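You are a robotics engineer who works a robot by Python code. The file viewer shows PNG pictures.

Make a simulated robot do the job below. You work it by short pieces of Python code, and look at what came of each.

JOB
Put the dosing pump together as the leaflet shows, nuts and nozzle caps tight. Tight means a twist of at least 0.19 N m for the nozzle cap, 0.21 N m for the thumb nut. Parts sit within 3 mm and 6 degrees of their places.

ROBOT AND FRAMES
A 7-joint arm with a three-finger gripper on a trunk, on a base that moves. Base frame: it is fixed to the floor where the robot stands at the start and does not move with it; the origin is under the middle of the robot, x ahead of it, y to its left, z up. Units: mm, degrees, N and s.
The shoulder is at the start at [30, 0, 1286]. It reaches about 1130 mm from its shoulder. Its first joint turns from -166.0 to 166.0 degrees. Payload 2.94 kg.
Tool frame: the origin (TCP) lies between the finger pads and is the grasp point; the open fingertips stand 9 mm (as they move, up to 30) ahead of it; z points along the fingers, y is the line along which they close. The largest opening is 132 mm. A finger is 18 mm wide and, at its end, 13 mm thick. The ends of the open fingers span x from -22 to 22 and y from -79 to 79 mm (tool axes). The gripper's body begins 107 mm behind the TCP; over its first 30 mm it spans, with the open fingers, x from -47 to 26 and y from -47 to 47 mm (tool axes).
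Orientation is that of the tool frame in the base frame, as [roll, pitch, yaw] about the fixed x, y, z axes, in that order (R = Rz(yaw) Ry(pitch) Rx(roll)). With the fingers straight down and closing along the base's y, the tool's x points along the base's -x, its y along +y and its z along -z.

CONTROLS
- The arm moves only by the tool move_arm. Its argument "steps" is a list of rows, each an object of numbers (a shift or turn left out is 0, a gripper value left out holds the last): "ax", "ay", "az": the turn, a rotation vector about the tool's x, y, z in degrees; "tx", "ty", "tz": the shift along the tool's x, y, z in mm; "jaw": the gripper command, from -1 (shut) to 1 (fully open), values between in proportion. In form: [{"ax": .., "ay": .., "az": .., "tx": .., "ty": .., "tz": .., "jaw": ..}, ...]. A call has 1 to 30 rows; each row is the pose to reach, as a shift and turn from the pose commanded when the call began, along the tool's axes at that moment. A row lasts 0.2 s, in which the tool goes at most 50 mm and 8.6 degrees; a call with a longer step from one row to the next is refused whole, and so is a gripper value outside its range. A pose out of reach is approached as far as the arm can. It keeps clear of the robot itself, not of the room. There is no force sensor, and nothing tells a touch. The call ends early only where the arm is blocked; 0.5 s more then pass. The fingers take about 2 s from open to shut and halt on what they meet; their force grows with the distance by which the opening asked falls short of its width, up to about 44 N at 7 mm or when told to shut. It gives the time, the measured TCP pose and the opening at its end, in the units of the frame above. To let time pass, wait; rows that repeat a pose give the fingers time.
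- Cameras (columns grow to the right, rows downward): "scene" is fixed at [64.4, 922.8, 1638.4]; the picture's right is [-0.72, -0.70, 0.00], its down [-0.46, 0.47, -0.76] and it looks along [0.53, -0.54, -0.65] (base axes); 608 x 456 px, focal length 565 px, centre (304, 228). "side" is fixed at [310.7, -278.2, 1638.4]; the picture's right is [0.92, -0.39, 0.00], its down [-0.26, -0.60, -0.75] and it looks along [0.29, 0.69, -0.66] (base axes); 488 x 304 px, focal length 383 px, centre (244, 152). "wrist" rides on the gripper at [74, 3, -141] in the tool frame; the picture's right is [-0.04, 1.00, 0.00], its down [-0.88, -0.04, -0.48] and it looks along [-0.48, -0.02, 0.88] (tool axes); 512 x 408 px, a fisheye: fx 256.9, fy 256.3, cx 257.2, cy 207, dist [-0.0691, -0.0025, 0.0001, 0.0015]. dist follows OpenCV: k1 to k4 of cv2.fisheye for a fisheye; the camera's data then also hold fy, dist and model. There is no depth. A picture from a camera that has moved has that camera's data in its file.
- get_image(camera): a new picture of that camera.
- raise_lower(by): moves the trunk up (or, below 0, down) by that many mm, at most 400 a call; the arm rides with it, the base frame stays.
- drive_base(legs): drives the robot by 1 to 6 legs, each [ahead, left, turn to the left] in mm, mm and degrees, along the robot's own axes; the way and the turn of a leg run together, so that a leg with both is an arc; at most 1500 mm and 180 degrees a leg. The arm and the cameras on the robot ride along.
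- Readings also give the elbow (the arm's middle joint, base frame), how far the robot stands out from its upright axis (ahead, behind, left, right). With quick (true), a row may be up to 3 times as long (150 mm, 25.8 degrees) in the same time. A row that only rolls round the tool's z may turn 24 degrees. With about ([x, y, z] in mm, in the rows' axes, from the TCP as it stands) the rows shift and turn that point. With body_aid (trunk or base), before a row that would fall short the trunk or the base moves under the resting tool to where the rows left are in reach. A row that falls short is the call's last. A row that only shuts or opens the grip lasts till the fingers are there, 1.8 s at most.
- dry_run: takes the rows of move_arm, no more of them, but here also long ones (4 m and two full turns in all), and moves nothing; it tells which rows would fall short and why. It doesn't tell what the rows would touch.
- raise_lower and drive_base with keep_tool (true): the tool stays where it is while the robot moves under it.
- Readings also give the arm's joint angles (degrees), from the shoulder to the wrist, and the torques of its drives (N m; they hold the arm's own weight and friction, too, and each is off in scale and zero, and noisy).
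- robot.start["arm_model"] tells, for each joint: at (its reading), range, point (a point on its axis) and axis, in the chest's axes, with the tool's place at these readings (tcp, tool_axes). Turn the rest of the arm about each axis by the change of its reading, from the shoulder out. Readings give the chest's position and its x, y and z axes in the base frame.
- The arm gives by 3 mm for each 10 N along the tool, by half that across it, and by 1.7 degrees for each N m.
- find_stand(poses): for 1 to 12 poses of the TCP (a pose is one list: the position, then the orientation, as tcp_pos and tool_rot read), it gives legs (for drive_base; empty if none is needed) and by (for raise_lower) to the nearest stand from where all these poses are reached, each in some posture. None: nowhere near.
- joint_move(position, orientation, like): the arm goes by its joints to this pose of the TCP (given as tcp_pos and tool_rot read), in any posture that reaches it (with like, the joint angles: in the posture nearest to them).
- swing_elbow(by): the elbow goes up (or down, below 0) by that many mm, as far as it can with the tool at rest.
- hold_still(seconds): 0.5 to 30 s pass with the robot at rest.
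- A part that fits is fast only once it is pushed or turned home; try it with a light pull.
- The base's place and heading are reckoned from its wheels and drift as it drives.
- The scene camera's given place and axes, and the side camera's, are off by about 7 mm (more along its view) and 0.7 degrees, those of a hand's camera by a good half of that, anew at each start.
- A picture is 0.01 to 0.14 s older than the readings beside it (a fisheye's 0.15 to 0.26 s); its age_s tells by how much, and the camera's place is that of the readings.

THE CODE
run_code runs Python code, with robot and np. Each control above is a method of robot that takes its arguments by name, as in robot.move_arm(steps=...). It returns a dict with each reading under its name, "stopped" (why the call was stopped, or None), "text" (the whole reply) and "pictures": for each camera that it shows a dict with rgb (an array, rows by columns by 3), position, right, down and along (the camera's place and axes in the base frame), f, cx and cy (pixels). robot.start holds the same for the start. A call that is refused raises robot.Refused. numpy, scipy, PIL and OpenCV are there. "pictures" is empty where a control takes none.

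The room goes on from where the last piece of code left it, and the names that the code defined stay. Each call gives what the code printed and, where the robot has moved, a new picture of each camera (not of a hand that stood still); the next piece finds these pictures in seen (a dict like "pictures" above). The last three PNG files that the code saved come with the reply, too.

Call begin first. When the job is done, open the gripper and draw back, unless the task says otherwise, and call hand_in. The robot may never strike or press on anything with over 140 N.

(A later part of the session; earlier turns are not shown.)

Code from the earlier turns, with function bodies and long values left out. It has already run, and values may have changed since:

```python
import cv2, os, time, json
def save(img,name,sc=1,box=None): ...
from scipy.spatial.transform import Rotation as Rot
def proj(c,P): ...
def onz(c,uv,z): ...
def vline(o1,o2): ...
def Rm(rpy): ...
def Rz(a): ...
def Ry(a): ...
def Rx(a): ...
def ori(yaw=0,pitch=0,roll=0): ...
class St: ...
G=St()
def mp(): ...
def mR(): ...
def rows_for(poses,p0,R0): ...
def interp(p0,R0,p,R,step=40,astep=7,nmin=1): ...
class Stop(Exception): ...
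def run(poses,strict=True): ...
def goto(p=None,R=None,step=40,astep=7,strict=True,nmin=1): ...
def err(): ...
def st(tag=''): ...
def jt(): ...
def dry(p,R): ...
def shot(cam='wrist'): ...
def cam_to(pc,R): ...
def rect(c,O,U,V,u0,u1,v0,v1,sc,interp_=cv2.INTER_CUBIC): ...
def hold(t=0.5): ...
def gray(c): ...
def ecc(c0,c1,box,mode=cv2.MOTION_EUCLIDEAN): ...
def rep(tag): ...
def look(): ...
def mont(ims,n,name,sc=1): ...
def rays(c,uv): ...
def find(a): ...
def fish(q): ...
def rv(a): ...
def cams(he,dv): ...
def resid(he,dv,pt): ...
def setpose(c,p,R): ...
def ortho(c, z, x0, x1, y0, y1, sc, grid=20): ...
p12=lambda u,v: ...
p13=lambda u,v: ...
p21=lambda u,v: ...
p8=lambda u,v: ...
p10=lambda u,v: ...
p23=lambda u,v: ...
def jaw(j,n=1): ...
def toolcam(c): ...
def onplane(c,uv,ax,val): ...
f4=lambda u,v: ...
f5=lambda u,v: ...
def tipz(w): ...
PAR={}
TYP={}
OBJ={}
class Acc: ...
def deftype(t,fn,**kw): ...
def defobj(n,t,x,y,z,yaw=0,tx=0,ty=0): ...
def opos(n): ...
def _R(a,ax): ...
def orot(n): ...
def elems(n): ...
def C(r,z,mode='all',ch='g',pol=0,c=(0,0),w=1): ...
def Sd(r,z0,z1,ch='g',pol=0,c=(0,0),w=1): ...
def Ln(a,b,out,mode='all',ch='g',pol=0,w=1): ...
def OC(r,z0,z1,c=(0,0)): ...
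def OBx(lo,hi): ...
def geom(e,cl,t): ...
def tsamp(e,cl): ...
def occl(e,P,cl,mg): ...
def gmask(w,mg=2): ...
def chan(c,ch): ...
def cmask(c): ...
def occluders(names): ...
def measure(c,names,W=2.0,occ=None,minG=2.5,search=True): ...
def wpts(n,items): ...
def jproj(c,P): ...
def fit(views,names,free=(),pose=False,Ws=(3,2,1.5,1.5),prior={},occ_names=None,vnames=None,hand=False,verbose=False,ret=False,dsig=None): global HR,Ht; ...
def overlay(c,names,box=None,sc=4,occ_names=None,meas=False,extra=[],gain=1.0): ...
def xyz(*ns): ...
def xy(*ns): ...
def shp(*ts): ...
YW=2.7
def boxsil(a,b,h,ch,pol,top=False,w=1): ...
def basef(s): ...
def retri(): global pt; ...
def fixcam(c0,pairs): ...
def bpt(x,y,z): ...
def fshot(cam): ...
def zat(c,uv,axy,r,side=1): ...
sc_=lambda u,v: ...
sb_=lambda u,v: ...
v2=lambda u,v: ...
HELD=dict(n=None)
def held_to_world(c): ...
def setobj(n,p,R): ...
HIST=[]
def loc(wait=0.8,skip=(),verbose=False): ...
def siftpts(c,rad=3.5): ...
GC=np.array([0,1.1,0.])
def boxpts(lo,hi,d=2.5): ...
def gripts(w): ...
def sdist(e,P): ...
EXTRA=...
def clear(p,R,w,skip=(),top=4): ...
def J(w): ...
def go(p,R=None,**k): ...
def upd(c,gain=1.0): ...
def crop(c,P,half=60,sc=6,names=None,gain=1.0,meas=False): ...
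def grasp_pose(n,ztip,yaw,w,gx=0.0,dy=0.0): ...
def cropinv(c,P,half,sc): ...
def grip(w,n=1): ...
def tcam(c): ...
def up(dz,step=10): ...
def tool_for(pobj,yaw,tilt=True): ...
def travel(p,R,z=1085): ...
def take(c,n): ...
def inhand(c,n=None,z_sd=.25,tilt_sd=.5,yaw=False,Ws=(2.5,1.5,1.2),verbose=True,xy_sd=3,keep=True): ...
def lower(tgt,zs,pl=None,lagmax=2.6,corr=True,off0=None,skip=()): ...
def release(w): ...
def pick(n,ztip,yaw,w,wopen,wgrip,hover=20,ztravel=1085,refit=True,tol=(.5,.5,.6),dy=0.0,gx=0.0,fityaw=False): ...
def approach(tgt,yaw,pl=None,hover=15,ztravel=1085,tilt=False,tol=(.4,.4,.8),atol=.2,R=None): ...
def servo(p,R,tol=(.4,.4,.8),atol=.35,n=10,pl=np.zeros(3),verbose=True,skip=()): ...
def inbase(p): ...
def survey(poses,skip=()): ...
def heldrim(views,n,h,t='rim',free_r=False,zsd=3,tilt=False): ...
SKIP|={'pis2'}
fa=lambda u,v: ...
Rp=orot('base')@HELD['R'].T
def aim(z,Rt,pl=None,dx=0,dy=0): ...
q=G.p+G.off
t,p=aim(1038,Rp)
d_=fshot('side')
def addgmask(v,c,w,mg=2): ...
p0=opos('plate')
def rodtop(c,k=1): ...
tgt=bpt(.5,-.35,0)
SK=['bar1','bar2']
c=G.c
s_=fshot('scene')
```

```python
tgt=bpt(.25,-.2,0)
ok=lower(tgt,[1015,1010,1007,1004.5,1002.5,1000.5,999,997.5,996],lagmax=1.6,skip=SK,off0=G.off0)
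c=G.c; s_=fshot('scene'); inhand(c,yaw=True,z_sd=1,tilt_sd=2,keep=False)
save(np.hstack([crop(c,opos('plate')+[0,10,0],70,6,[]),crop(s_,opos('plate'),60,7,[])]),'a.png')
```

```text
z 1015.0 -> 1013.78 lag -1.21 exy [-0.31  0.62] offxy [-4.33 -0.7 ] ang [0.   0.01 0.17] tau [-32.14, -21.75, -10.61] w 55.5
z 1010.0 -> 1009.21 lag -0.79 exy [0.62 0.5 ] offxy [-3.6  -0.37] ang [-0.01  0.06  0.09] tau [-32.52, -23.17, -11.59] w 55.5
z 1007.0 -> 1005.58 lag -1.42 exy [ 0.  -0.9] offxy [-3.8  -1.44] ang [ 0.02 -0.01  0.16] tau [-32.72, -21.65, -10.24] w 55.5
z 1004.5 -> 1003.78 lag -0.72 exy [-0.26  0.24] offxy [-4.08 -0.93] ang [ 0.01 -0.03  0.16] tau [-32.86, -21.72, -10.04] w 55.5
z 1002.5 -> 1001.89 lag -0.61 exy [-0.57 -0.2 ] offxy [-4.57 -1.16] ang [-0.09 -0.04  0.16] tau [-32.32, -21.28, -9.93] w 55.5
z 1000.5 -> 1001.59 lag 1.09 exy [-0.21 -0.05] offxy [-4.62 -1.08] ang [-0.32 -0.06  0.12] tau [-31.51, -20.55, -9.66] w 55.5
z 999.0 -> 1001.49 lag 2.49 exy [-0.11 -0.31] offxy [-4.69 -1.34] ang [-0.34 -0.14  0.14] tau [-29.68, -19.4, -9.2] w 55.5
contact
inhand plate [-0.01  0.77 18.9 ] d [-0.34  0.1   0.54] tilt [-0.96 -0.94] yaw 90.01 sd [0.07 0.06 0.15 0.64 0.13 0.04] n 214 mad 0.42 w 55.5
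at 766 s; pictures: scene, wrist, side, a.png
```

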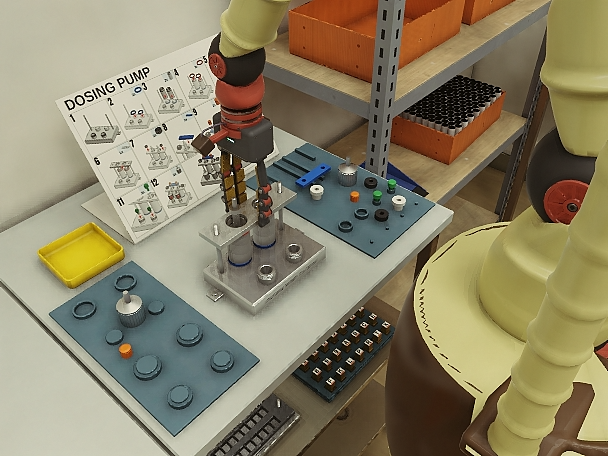

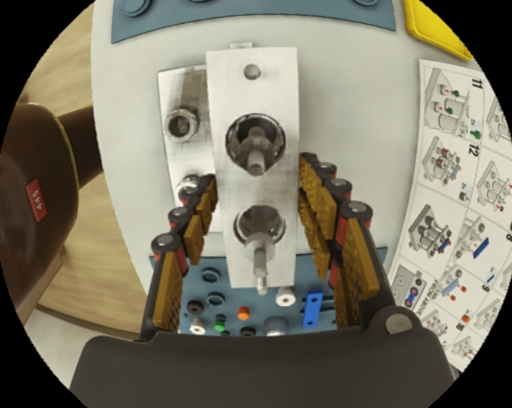

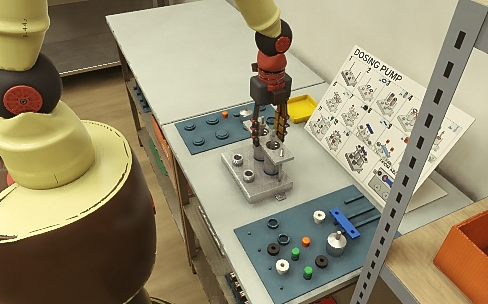

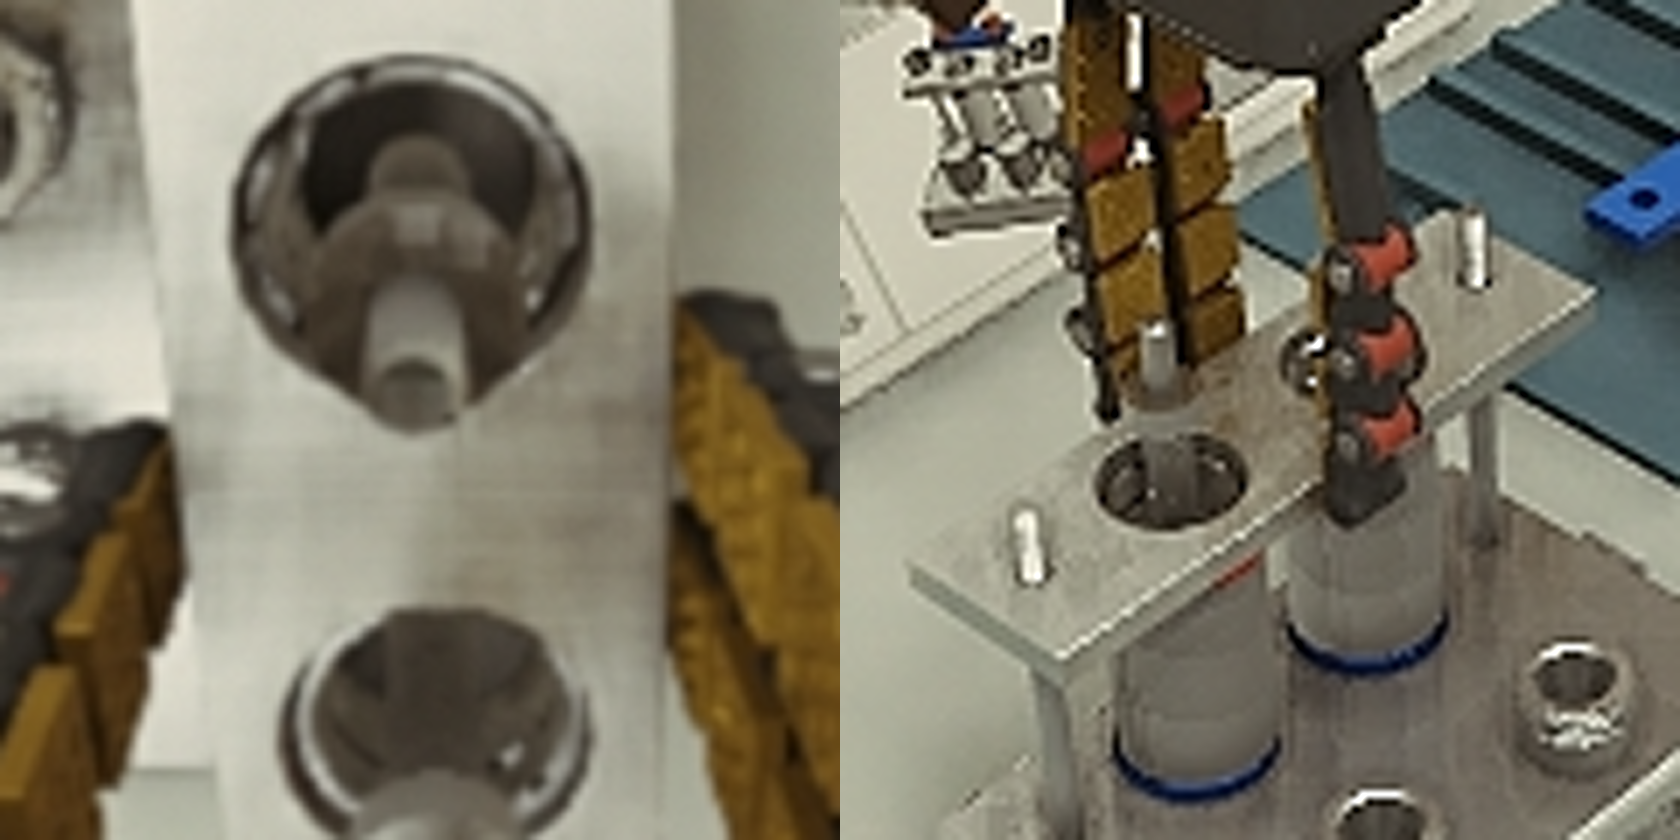

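```python
up(2); c=loc(skip=SK); release(68); up(20,8); up(60,20); SKIP|={'bar1','bar2'}
setobj('plate',bpt(0,0,90),orot('base')); go([675,435,1115]); jaw(J(100))
B5=survey([((675,420,1105),-90),((700,435,1105),-45),((735,435,1105),0),((700,435,1105),45),((675,450,1105),90),((670,435,1105),0)],skip=['plate'])
s_=fshot('scene'); d_=fshot('side')
fit(B5+[s_,d_],['plate'],xyz('plate')+['plate:tx','plate:ty','plate:yaw'],occ_names=list(OBJ),verbose=2,Ws=(2,1.5,1.2)); print(inbase(opos('plate')))
fit(B5+[s_,d_],['pis1','pis2'],xy('pis1','pis2'),occ_names=list(OBJ),verbose=1,Ws=(2,1.5,1.2)); print([inbase(opos(n)) for n in('pis1','pis2')])
for v in B5: print([inbase(rodtop(v,k))[:2] for k in(1,-1)],round(PAR['dot.r'],2)); PAR['dot.r']=3
save(crop(B5[2],bpt(0,0,100),150,5,['plate','base']),'a.png')
save(np.hstack([crop(s_,opos('plate')-[0,0,20],60,7,['plate']),crop(d_,opos('plate')-[0,0,20],42,10,['plate'])]),'b.png')
```

```text
plate   x=673.18(0.03) y=435.73(0.04) z=1001.73(0.08) tx=-0.15(0.09) ty=0.66(0.22) yaw=2.60(0.03) n 1647 mad 0.29 [0:78 +0.19 0.34] [1:71 +0.34 0.36] [2:342 +0.18 0.30] [3:300 +0.16 0.21] [4:415 -0.27 0.29] [5:441 -0.23 0.30]
[-0.08  0.09 90.73]
pis1    x=672.15(0.07) y=467.08(0.07) n 314 mad 0.26 
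pis2    x=674.70(0.06) y=404.10(0.07) n 311 mad 0.29 
[array([  0.32,  31.45, 140.35]), array([ -0.01, -31.58, 140.33])]
[array([ 0.33, 77.28]), array([  0.18, -79.32])] 2.87
[array([ 0.39, 77.77]), array([  0., -78.])] 2.73
[array([ 0.12, 78.3 ]), array([  0.08, -77.95])] 2.67
[array([-0., 78.]), array([ -0.05, -77.65])] 2.74
[array([-0.73, 78.88]), array([ -0.75, -77.86])] 2.85
[array([-0., 78.]), array([  0.71, -78.12])] 2.55
at 788 s; pictures: scene, wrist, side, a.png, b.png
```

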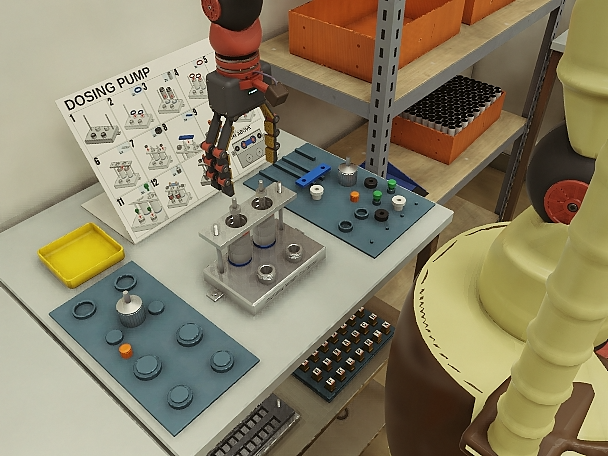

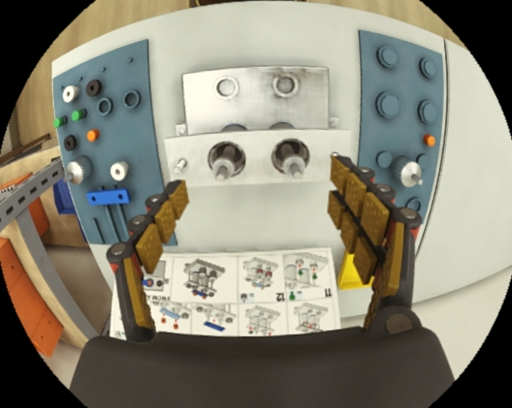

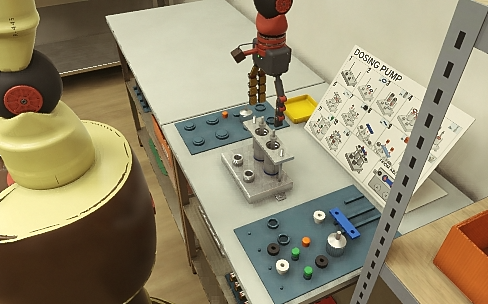

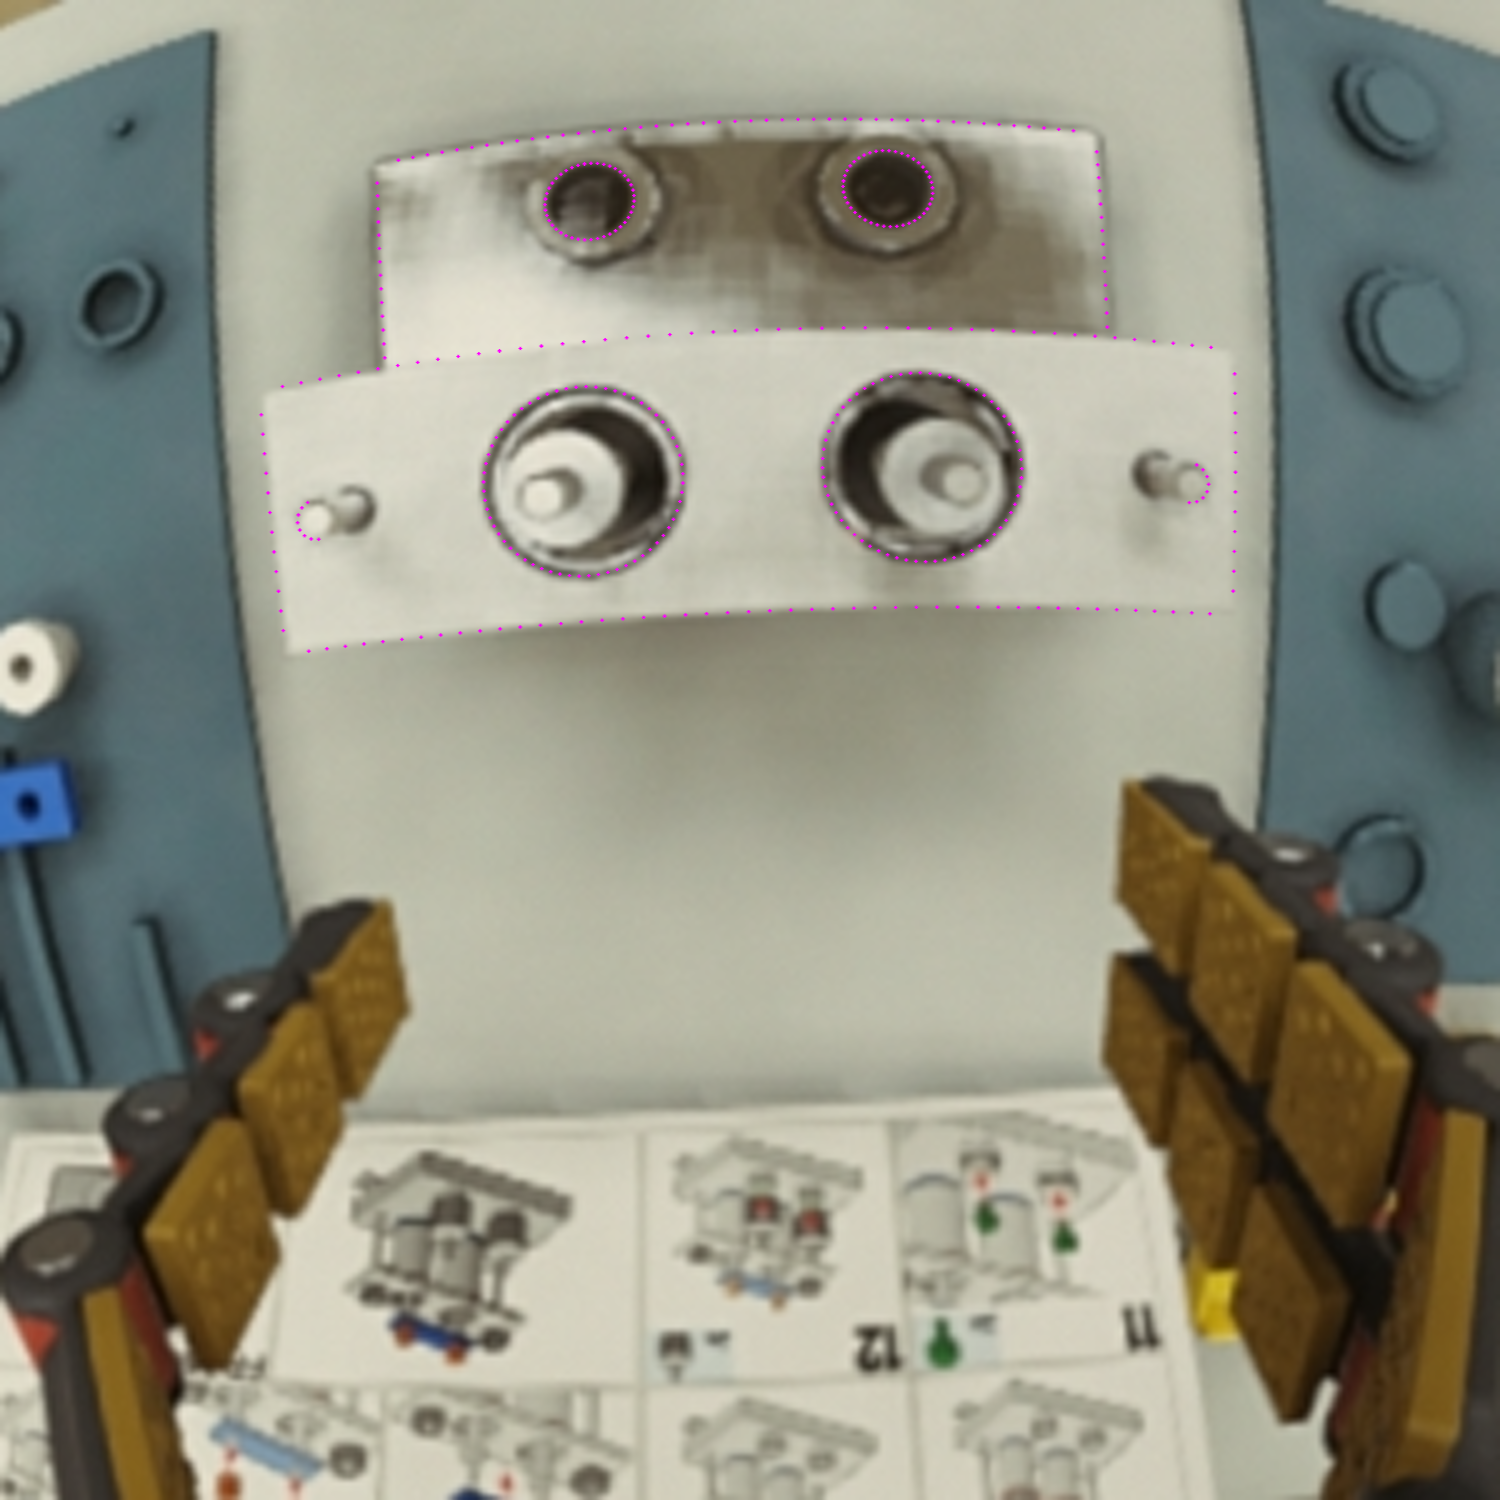

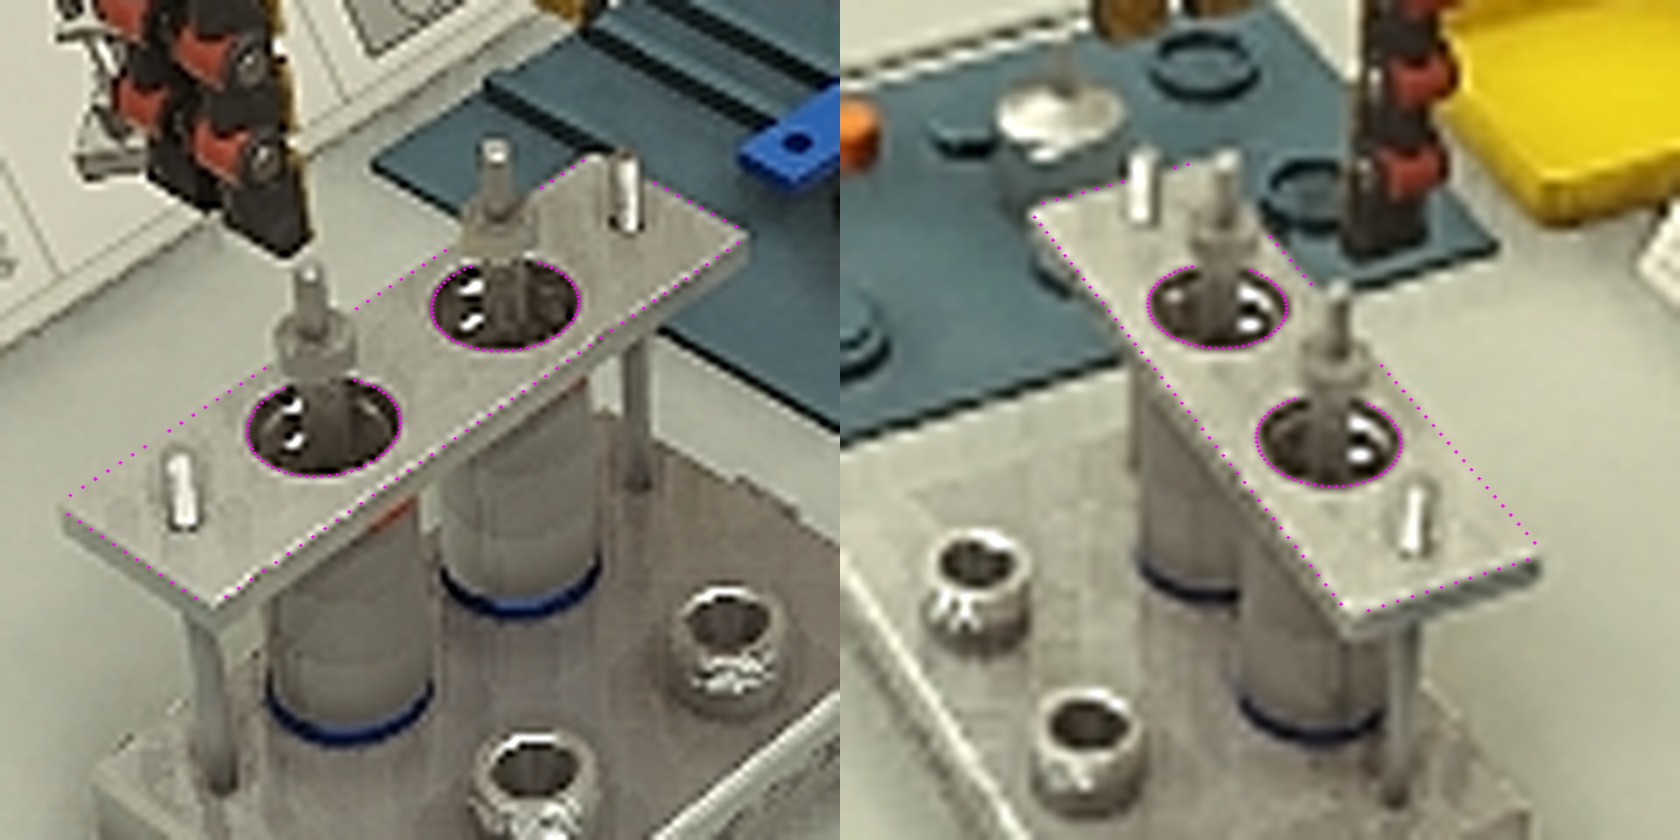

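```python
PAR['plate:ty']=0; PAR['plate:tx']=0; PAR['plate:z']=1001.5
TYP['plate']=lambda s:boxsil(s.a,s.b,s.h,'g',0,top=True,w=.5)+[C(s.ri,0,'all','g',-1,c=(0,k*s.d)) for k in(-1,1)]+[OBx((-s.a,-s.b,-s.h),(s.a,s.b,0))]
fit(B5+[s_,d_],['plate'],xyz('plate')+['plate:yaw','plate.ri','plate.a','plate.b'],occ_names=list(OBJ),verbose=2,Ws=(1.5,1.2))
for k in (1,-1):
    for w in (26.5,33):
        print(k,w,[(yaw,clear(bpt(0,78*k,92+28.5)-ori(YW+yaw)@GC,ori(YW+yaw),w,skip=['plate','base'])[0][0]) for yaw in range(-165,181,15)])
for n in ('nut1','nut2'):
    print(n,[(yaw,clear(*grasp_pose(n,890,yaw,27),36,skip=[n,'mats'])[0]) for yaw in range(-90,91,30)])
```

```text
plate   x=673.27(0.03) y=435.70(0.03) z=1001.99(0.11) yaw=2.65(0.04) n 1653 mad 0.21 [0:78 -0.11 0.22] [1:71 +0.02 0.16] [2:333 -0.15 0.26] [3:302 +0.07 0.21] [4:434 -0.01 0.23] [5:435 +0.02 0.18]
plate.ri=19.33(0.02) plate.a=27.80(0.06) plate.b=94.78(0.13)
1 26.5 [(-165, 1.8), (-150, -2.8), (-135, 0.7), (-120, 5.6), (-105, 7.1), (-90, 10.9), (-75, 15.7), (-60, 13.6), (-45, 8.1), (-30, 5.7), (-15, 2.0), (0, 3.2), (15, 2.0), (30, 5.7), (45, 8.4), (60, 13.9), (75, 15.5), (90, 10.6), (105, 6.9), (120, 5.6), (135, 1.0), (150, -3.0), (165, 1.6), (180, 3.8)]
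1 33 [(-165, -1.5), (-150, -3.7), (-135, 0.7), (-120, 5.3), (-105, 7.2), (-90, 12.3), (-75, 16.5), (-60, 13.5), (-45, 7.4), (-30, 4.9), (-15, -1.0), (0, -0.0), (15, -1.1), (30, 4.5), (45, 7.8), (60, 13.8), (75, 16.6), (90, 11.9), (105, 6.9), (120, 5.3), (135, 1.1), (150, -3.7), (165, -1.6), (180, 0.7)]
-1 26.5 [(-165, 1.9), (-150, 5.5), (-135, 8.3), (-120, 13.9), (-105, 16.0), (-90, 10.5), (-75, 6.8), (-60, 5.4), (-45, 0.7), (-30, -3.0), (-15, 1.6), (0, 3.7), (15, 1.6), (30, -3.0), (45, 0.8), (60, 5.4), (75, 6.9), (90, 10.8), (105, 16.5), (120, 13.6), (135, 8.0), (150, 5.5), (165, 1.9), (180, 3.1)]
-1 33 [(-165, -1.2), (-150, 4.7), (-135, 7.6), (-120, 13.7), (-105, 17.1), (-90, 11.9), (-75, 6.8), (-60, 5.1), (-45, 0.8), (-30, -3.6), (-15, -1.6), (0, 0.6), (15, -1.7), (30, -3.6), (45, 0.9), (60, 5.1), (75, 7.0), (90, 12.2), (105, 16.9), (120, 13.5), (135, 7.3), (150, 4.6), (165, -1.2), (180, -0.1)]
nut1 [(-90, (4.9, 'gr1')), (-60, (18.7, 'seat1')), (-30, (3.5, 'seat1')), (0, (3.3, 'seat1')), (30, (3.9, 'gr1')), (60, (3.7, 'gr1')), (90, (17.9, 'gr1'))]
nut2 [(-90, (-8.4, 'nozR')), (-60, (-5.6, 'nozR')), (-30, (-8.1, 'nozR')), (0, (7.6, 'nozR')), (30, (10.4, 'gr1')), (60, (3.2, 'gr2')), (90, (-4.9, 'nozR'))]
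at 788 s; pictures: none, as the robot has not moved
```

```python
c=pick('nut1',890,90,26.5,36,22,hover=28,ztravel=1115)
up(10,4); up(30,15); go([600,330,1000]); c=loc(verbose=True); inhand(c,keep=False); s_=fshot('scene'); d_=fshot('side')
save(np.hstack([crop(c,opos('nut1'),35,9,['nut1'],gain=1.6),crop(s_,opos('nut1'),21,15,['nut1'],gain=1.6),crop(d_,opos('nut1'),21,15,['nut1'],gain=1.6)]),'a.png')
def tau7(n=4):
    out=[]
    for i in range(n): hold(.5); out.append(G.last['joint torques'][6])
    return np.array(out)
for a in (-10,-10,-3,-1,3,10,11):
    goto(G.p,Rz(a)@G.R); t0=G.last['joint torques'][6]; print(a,t0,tau7(),G.last['joint angles'][6])
```

```text
clear [(4.2, 'mats'), (17.9, 'gr1'), (18.0, 'seat1'), (35.0, 'orR')]
servo 2 ok e [ 0.59  0.17 -0.76] a [ 0.09 -0.31 -0.15] off [-0.44 -1.46  1.46] sd [0.05 0.06 0.09]
refit [0.04 0.17 0.  ]
servo 10 NOT OK e [-0.04  0.93  0.48] a [ 0.25  0.02 -0.3 ] off [-3.06 -2.66  2.65] sd [0.04 0.05 0.07]
expected [ 0.97  1.   17.69]
Traceback (most recent call last):
  File "code60", line 2, in <module>
    c=pick('nut1',890,90,26.5,36,22,hover=28,ztravel=1115)
  File "code32", line 8, in pick
    grip(wgrip); c=loc(skip=[n]); take(c,n); print('expected',HELD['p']); inhand(c,yaw=fityaw); return c
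                                                                          ~~~~~~^^^^^^^^^^^^^^
  File "code30", line 10, in inhand
    if verbose: print('inhand',n,p,'d',p-HELD['p'],'tilt',np.array([PAR[n+':tx'],PAR[n+':ty']]),'yaw %.2f'%PAR[n+':yaw'],'sd',sd,'n',len(stt[n][0]),'mad %.2f'%np.median(np.abs(stt[n][0])),'w',c['w'])
                                                                                                                                         ~~~^^^
KeyError: 'nut1'
at 816 s; pictures: scene, wrist, side
```

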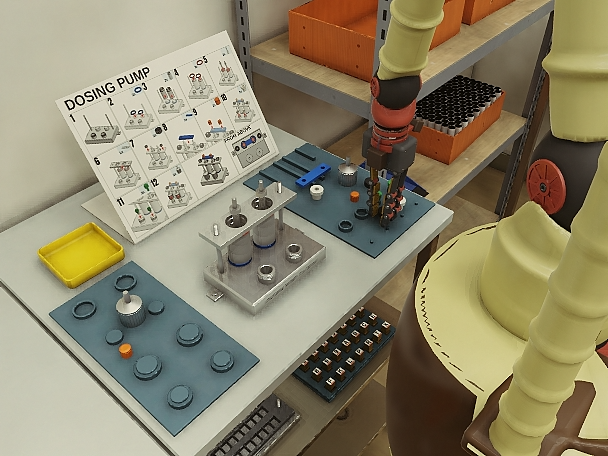

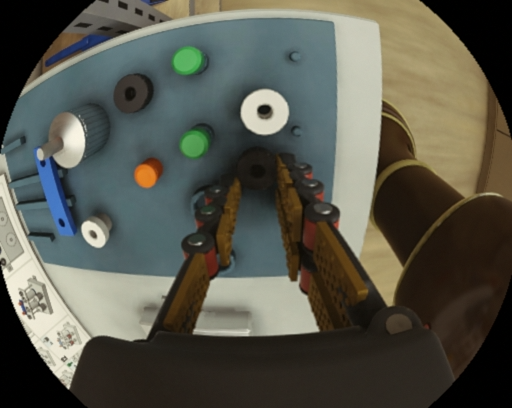

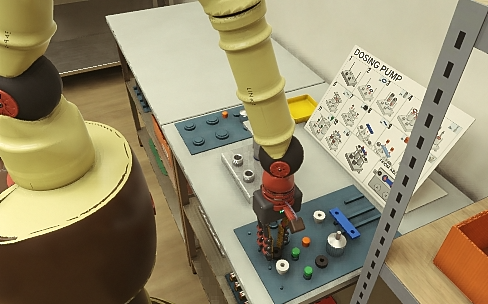

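```python
c=G.c; print(c['w']); jt()
for h in HIST[-14:]: print(h['P'],h['P']-h['cp'],Rot.from_matrix(h['R']@h['cR'].T).as_rotvec(degrees=True),h['tau'],h['w'],h['q'][4:])
held_to_world(c)
save(np.hstack([crop(G.cpre,opos('nut1'),60,7,['nut1'],gain=2),crop(c,opos('nut1'),60,7,['nut1'],gain=2)]),'a.png')
for uv in [(250+395/4-150+0,0)]: pass
print(onz(*p21(646,250),892),onz(*p21(854,243),892))
```

```text
25.4
q [28.7, 18.8, 46.7, 97.8, 1.2, 16.6, -122.2] tau [1.09, -31.68, -18.9, -6.47, 0.08, -0.03, -0.29] trunk [-371.0, 169.0]
[ 669.38  434.25 1104.34] [-3.98 -2.08  2.57] [-0.2  -0.14  0.13] [1.21, -28.93, -20.69, -11.22, 0.1, 0.01, -0.28] 100.5 [0.2, 39.3, 1.9]
[573.92 174.79 945.62] [-1.03 -1.63  2.23] [-0.19  0.28 -0.04] [1.29, -30.83, -19.41, -7.1, 0.08, 0.0, -0.28] 35.6 [-0.3, 20.1, -120.5]
[572.17 175.25 945.86] [-0.44 -1.46  1.46] [-0.14 -0.03 -0.2 ] [1.22, -30.01, -19.43, -7.35, 0.08, -0.05, -0.22] 35.6 [1.3, 18.8, -122.4]
[572.68 174.71 924.1 ] [ 0.62 -2.01  6.94] [ 0.08 -0.74  0.01] [2.29, -23.93, -13.5, -4.56, -0.09, 0.0, -0.25] 35.9 [2.7, 16.7, -124.4]
[575.47 174.91 923.4 ] [ 4.48 -2.36 11.71] [-0.11 -1.34  0.2 ] [3.82, -17.92, -8.71, -0.73, -0.51, 1.03, -0.2] 36.5 [1.6, 16.6, -123.2]
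[573.56 174.83 923.29] [ 6.42 -2.78 16.37] [-0.12 -2.42  0.23] [5.55, -11.27, -2.89, 2.2, -0.73, 0.98, -0.12] 36.8 [2.6, 15.8, -124.2]
[573.37 174.6  923.27] [ 8.17 -3.43 21.02] [ 0.13 -3.23  0.28] [7.59, -4.87, 1.39, 4.1, -1.06, 1.19, -0.11] 36.7 [3.5, 16.0, -125.4]
[567.93 174.4  914.01] [ 4.49 -4.29 16.4 ] [-0.46 -0.91 -0.43] [1.98, -13.66, -5.14, 0.1, -0.3, 0.43, -0.65] 40.4 [-4.1, 18.6, -116.3]
[568.12 174.51 914.09] [ 0.99 -5.03 11.87] [-0.87  0.24 -0.59] [0.16, -18.4, -9.83, -3.28, 0.16, -0.28, -0.49] 34.9 [-3.7, 18.0, -116.8]
[570.09 174.96 915.03] [-0.54 -5.32  8.27] [-0.93  0.19 -0.08] [-0.53, -22.99, -12.74, -3.97, 0.37, -0.05, -0.23] 35.2 [-1.0, 16.7, -120.4]
[570.52 175.16 915.29] [-1.64 -5.41  4.93] [-0.78  0.44  0.14] [-1.98, -25.81, -15.06, -5.02, 0.63, -0.1, -0.22] 35.3 [0.0, 16.8, -121.4]
[570.24 177.08 915.86] [-3.02 -3.59  2.17] [-0.08  0.06 -0.08] [1.59, -30.43, -18.23, -6.48, 0.03, 0.06, -0.29] 35.0 [3.6, 16.4, -125.0]
[571.58 176.18 919.1 ] [-3.06 -2.66  2.65] [-0.06  0.16 -0.27] [1.31, -31.49, -17.92, -5.94, 0.15, -0.1, -0.36] 39.3 [1.5, 16.8, -122.4]
[571.47 176.19 918.91] [-3.17 -2.65  2.46] [-0.22  0.11 -0.11] [1.09, -31.68, -18.9, -6.47, 0.08, -0.03, -0.29] 25.4 [1.2, 16.6, -122.2]
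[607.22 194.56 892.  ] [605.7  247.67 892.  ]
at 816 s; pictures: a.png
```

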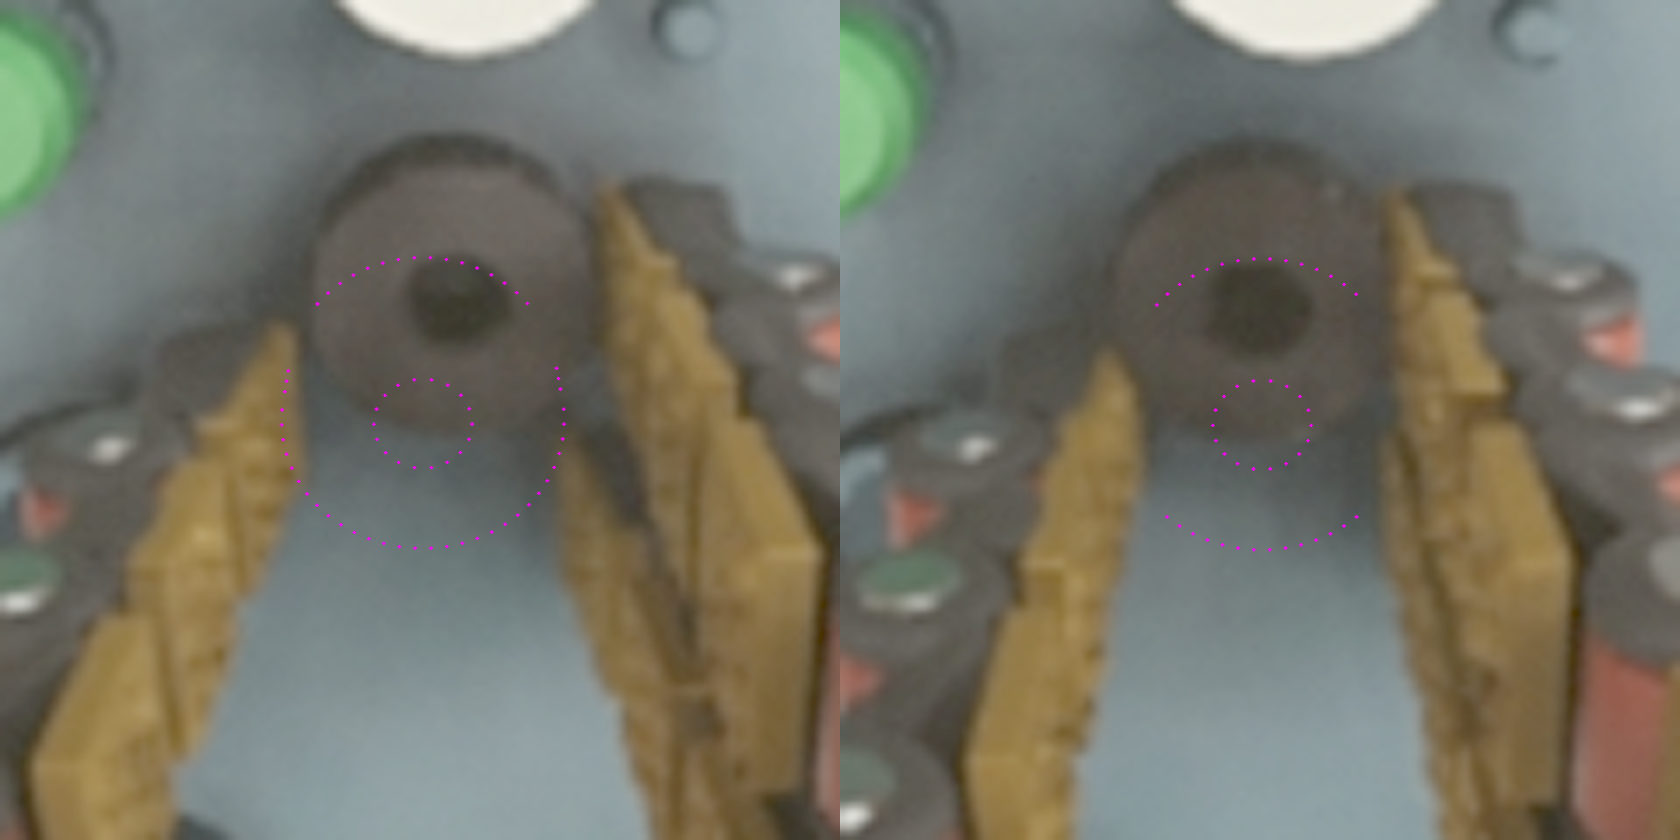

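```python
HELD['n']=None; jaw(J(29.5)); up(12,4); up(40,15); G.off=np.array([-2.5,-2.,2.3])
def servo(p,R,tol=(.4,.4,.8),atol=.4,n=10,pl=np.zeros(3),verbose=True,skip=(),guard=3.2):
    p=np.array(p,float); tol=np.array(tol); atol=np.array([max(atol,.4),max(atol,.4),.25]) if np.isscalar(atol) else np.array(atol); off0=G.off.copy(); hist=[]
    for i in range(n):
        c=loc(skip=skip); e=c['P']+c['R']@pl-p; a=Rot.from_matrix(c['R']@R.T).as_rotvec(degrees=True)
        d=c['P']-G.p-off0; hist.append(d[2])
        if (d[2]>guard+(1 if i==0 else 0) or np.abs(d[:2]).max()>guard+2.5):
            print('servo: offset changed by',d,'-> contact? stop; e',e,'tau',c['tau']); G.ok=False; raise Stop('contact')
        upd(c); ok=(np.abs(e)<=tol).all() and (np.abs(a)<=atol).all()
        if ok or i==n-1: break
        dR=rv(-a*(np.abs(a)>atol*.75)*(1 if i==0 else .7)); g=1.0 if (i==0 or np.abs(e).max()>1.2) else .8
        R1=dR@G.R; goto(G.p-g*e+G.R@pl-R1@pl,R1)
    if verbose: print('servo %d'%(i+1),'ok' if ok else 'NOT OK','e',e,'a',a,'off',G.off,'sd',c['sd'][:3])
    G.ok=ok
    return c
PAR['nut1:y']-=11.5; PAR['nut1:x']+=0; setobj('nut1',opos('nut1'),np.eye(3))
jaw(J(70)); NV=survey([((580,230,965),90),((640,175,965),0),((600,130,975),-60)],skip=['nut1'])
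s_=fshot('scene'); d_=fshot('side')
fit(NV+[s_,d_],['nut1'],xyz('nut1'),Ws=(4,3,2,1.5),verbose=1,occ_names=list(OBJ))
old={k:PAR[k] for k in PAR}; nn=['matR','seat1','seat2','gr1','gr2','orR','nut2','nozR','yoke']
fit([s_,d_],nn,xy(*nn),occ_names=list(OBJ),Ws=(2,1.5)); print({n:np.array([PAR[n+':'+k]-old[n+':'+k] for k in 'xy']) for n in nn}); PAR.update(old)
save(ortho(NV[1],893,510,680,60,280,5),'a.png')
```

```text
nut1    x=570.69(0.08) y=163.61(0.09) z=902.18(0.41) n 309 mad 0.27 
{'matR': array([0.14, 0.13]), 'seat1': array([-0.28, -0.26]), 'seat2': array([ 0.17, -0.34]), 'gr1': array([ 0.02, -0.33]), 'gr2': array([ 0.05, -0.36]), 'orR': array([-0.12, -0.13]), 'nut2': array([0.31, 0.17]), 'nozR': array([-0.05, -0.33]), 'yoke': array([ 0.11, -0.04])}
at 830 s; pictures: scene, wrist, side, a.png
```

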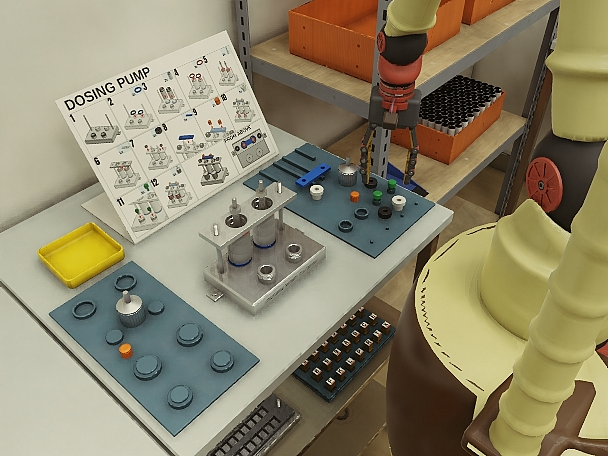

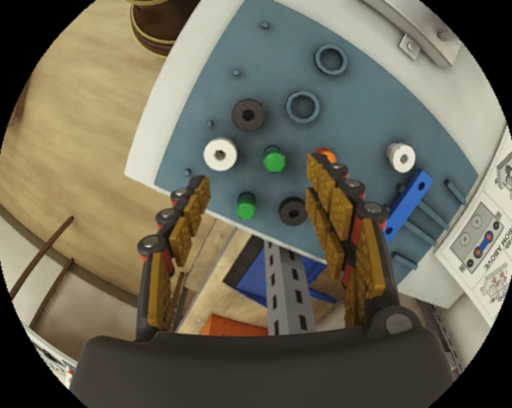

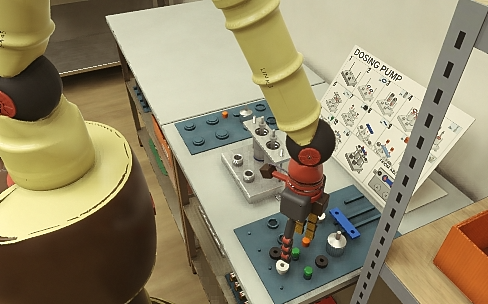

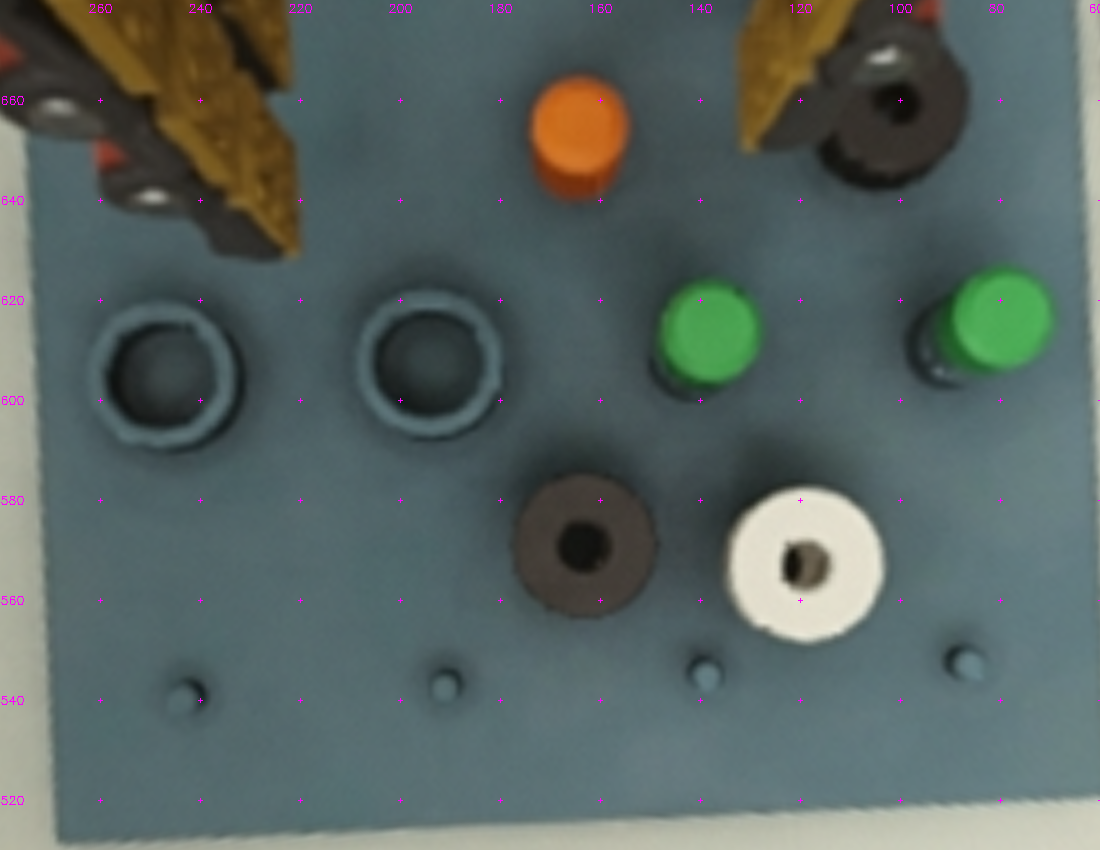

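```python
EXTRA['fixR']=(np.zeros(3),np.eye(3),[OC(14.6,884,895.5,c) for c in[(607.3,194.3),(605,247.5)]]+[OC(3.3,884,894,c) for c in[(540.7,243),(543,191),(545,139),(547.5,87)]])
EXTRA['fixL']=(np.zeros(3),np.eye(3),[OC(20,884,900,c) for c in[(532.4,629.3),(528.4,714.2)]]+[OC(23,884,900,c) for c in[(612.2,633),(608.3,717.9)]]+[OC(20,884,893,c) for c in[(792,641),(788.2,726.1)]])
EXTRA['rails2']=(np.array([841,177.5,896.7]),Rz(YW),[OBx((-36,k*59-4,-12),(36,k*59+4,0)) for k in(-1,1)])
PAR['nut1:z']=901.2; PAR['nut.h']=16
for zt in (888,891):
    print([(yaw,clear(*grasp_pose('nut1',zt,yaw,27),35,skip=['nut1','mats'])[0]) for yaw in range(-120,131,10)])
print([(yaw,clear(*grasp_pose('nut2',888,yaw,27),35,skip=['nut2','mats'])[0]) for yaw in range(-10,61,10)])
```

```text
[(-120, (-1.4, 'gr1')), (-110, (-2.6, 'gr1')), (-100, (-3.2, 'gr1')), (-90, (-4.4, 'fixR')), (-80, (-2.6, 'fixR')), (-70, (0.6, 'fixR')), (-60, (1.1, 'fixR')), (-50, (1.8, 'fixR')), (-40, (-0.9, 'seat1')), (-30, (-3.3, 'seat1')), (-20, (-4.2, 'fixR')), (-10, (-3.3, 'seat1')), (0, (-3.3, 'seat1')), (10, (-3.3, 'seat1')), (20, (-2.8, 'seat1')), (30, (1.9, 'seat1')), (40, (-2.1, 'gr1')), (50, (-1.8, 'gr1')), (60, (-1.6, 'gr1')), (70, (-2.6, 'gr1')), (80, (-1.6, 'fixR')), (90, (-1.8, 'fixR')), (100, (-2.4, 'fixR')), (110, (-0.6, 'fixR')), (120, (-3.3, 'seat1')), (130, (-5.6, 'seat1'))]
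[(-120, (-0.2, 'gr1')), (-110, (-0.2, 'gr1')), (-100, (-1.4, 'fixR')), (-90, (-4.4, 'fixR')), (-80, (-2.6, 'fixR')), (-70, (0.6, 'fixR')), (-60, (1.1, 'fixR')), (-50, (1.8, 'fixR')), (-40, (-0.9, 'seat1')), (-30, (-3.1, 'seat1')), (-20, (-4.2, 'fixR')), (-10, (-3.2, 'fixR')), (0, (-3.1, 'seat1')), (10, (-3.1, 'seat1')), (20, (-2.8, 'seat1')), (30, (1.9, 'seat1')), (40, (-0.2, 'gr1')), (50, (-0.2, 'gr1')), (60, (-0.2, 'gr1')), (70, (-0.2, 'gr1')), (80, (-1.6, 'fixR')), (90, (-1.8, 'fixR')), (100, (-2.4, 'fixR')), (110, (-0.6, 'fixR')), (120, (-3.1, 'seat1')), (130, (-5.6, 'seat1'))]
[(-10, (3.5, 'nozR')), (0, (7.6, 'nozR')), (10, (9.5, 'gr1')), (20, (8.1, 'gr1')), (30, (10.9, 'gr1')), (40, (12.3, 'gr2')), (50, (8.3, 'gr2')), (60, (3.2, 'gr2'))]
at 830 s; pictures: none, as the robot has not moved
```

```python
res=[]
for yaw in list(range(-76,-40,2))+list(range(22,42,2))+list(range(78,116,2)):
    cl=clear(*grasp_pose('nut1',888.5,yaw,27),32,skip=['nut1','mats']); res.append((cl[0][0],yaw,cl[:3]))
for r_ in sorted(res)[::-1][:8]: print(r_)
```

```text
(3.3, -50, [(3.3, 'fixR'), (4.2, 'seat1'), (12.1, 'gr1')])
(3.2, -48, [(3.2, 'seat1'), (3.3, 'fixR'), (12.8, 'gr1')])
(3.2, -52, [(3.2, 'fixR'), (5.2, 'seat1'), (11.5, 'gr1')])
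(3.2, -54, [(3.2, 'fixR'), (6.2, 'seat1'), (10.9, 'gr1')])
(3.0, -56, [(3.0, 'fixR'), (7.2, 'seat1'), (10.3, 'gr1')])
(2.9, -58, [(2.9, 'fixR'), (8.1, 'seat1'), (9.7, 'gr1')])
(2.6, -60, [(2.6, 'fixR'), (9.0, 'gr1'), (9.0, 'seat1')])
(2.4, -62, [(2.4, 'fixR'), (8.2, 'gr1'), (9.9, 'seat1')])
at 830 s; pictures: none, as the robot has not moved
```

```python
def pick(n,ztip,yaw,w,wopen,wgrip,hovers=(25,),ztravel=1115,refit=True,tol=(.5,.5,.6),dy=0.0,gx=0.0):
    p,R=grasp_pose(n,ztip,yaw,w,gx=gx,dy=dy); cl=clear(p,R,wopen,skip=[n]); print('clear',cl); assert cl[0][0]>1.5
    c0=G.p+G.off; go([c0[0],c0[1],max(ztravel,c0[2])]); jaw(J(wopen)); travel(p+[0,0,hovers[0]],R,ztravel); upd(loc())
    for i,h in enumerate(hovers):
        go(p+[0,0,h],R,step=6); c=servo(p+[0,0,h],R,tol=(.6,.6,1.2))
        if refit and i==0:
            o=opos(n); fit([c],[n],xy(n),occ_names=list(OBJ),Ws=(2,1.5)); print('refit',opos(n)-o); assert np.abs(opos(n)-o).max()<1.5; p,R=grasp_pose(n,ztip,yaw,w,gx=gx,dy=dy)
    go(p,R,step=4); c=servo(p,R,tol=tol,guard=2.6); G.cpre=c
    grip(wgrip); c=loc(skip=[n]); take(c,n); print('expected',HELD['p'],'w',c['w']); return c
c=pick('nut1',888.5,-52,26.5,32,21,hovers=(28,15,8),ztravel=1000,refit=False)
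a_=crop(c,opos('nut1'),40,8,['nut1'],gain=2)
up(10,3); up(35,12); go([590,230,1000]); go([540,380,1000],ori(YW+40)); go([520,430,975],ori(YW+90)); c=loc(verbose=True); s_=fshot('scene'); d_=fshot('side')
save(np.hstack([a_,crop(c,opos('nut1'),40,8,['nut1'],gain=1.6),crop(s_,opos('nut1'),20,16,['nut1'],gain=1.6)]),'a.png')
```

```text
clear [(2.8, 'mats'), (3.2, 'fixR'), (5.2, 'seat1'), (11.5, 'gr1')]
servo 2 ok e [-0.16 -0.04 -0.2 ] a [-0.07  0.01  0.11] off [-3.73 -2.02  2.43] sd [0.06 0.09 0.1 ]
servo 2 ok e [-0.41  0.03 -0.23] a [-0.07  0.01  0.1 ] off [-4.82 -1.75  2.68] sd [0.05 0.08 0.09]
servo 2 ok e [ 0.26  0.08 -0.29] a [-0.09  0.03  0.1 ] off [-3.88 -2.1   1.76] sd [0.05 0.08 0.09]
servo 1 ok e [0.34 0.07 0.13] a [-0.1   0.05  0.12] off [-3.54 -2.03  1.89] sd [0.05 0.08 0.09]
expected [ 0.7   0.69 16.46] w 26.1
loc [522.48 429.06 974.53] cmd-off [-1.07 -2.97  1.42] read-off [ 1.58 -0.34  0.23] ang [-0.08  0.25 -0.26] sd [0.08 0.08 0.09] pts 13
at 857 s; pictures: scene, wrist, side, a.png
```

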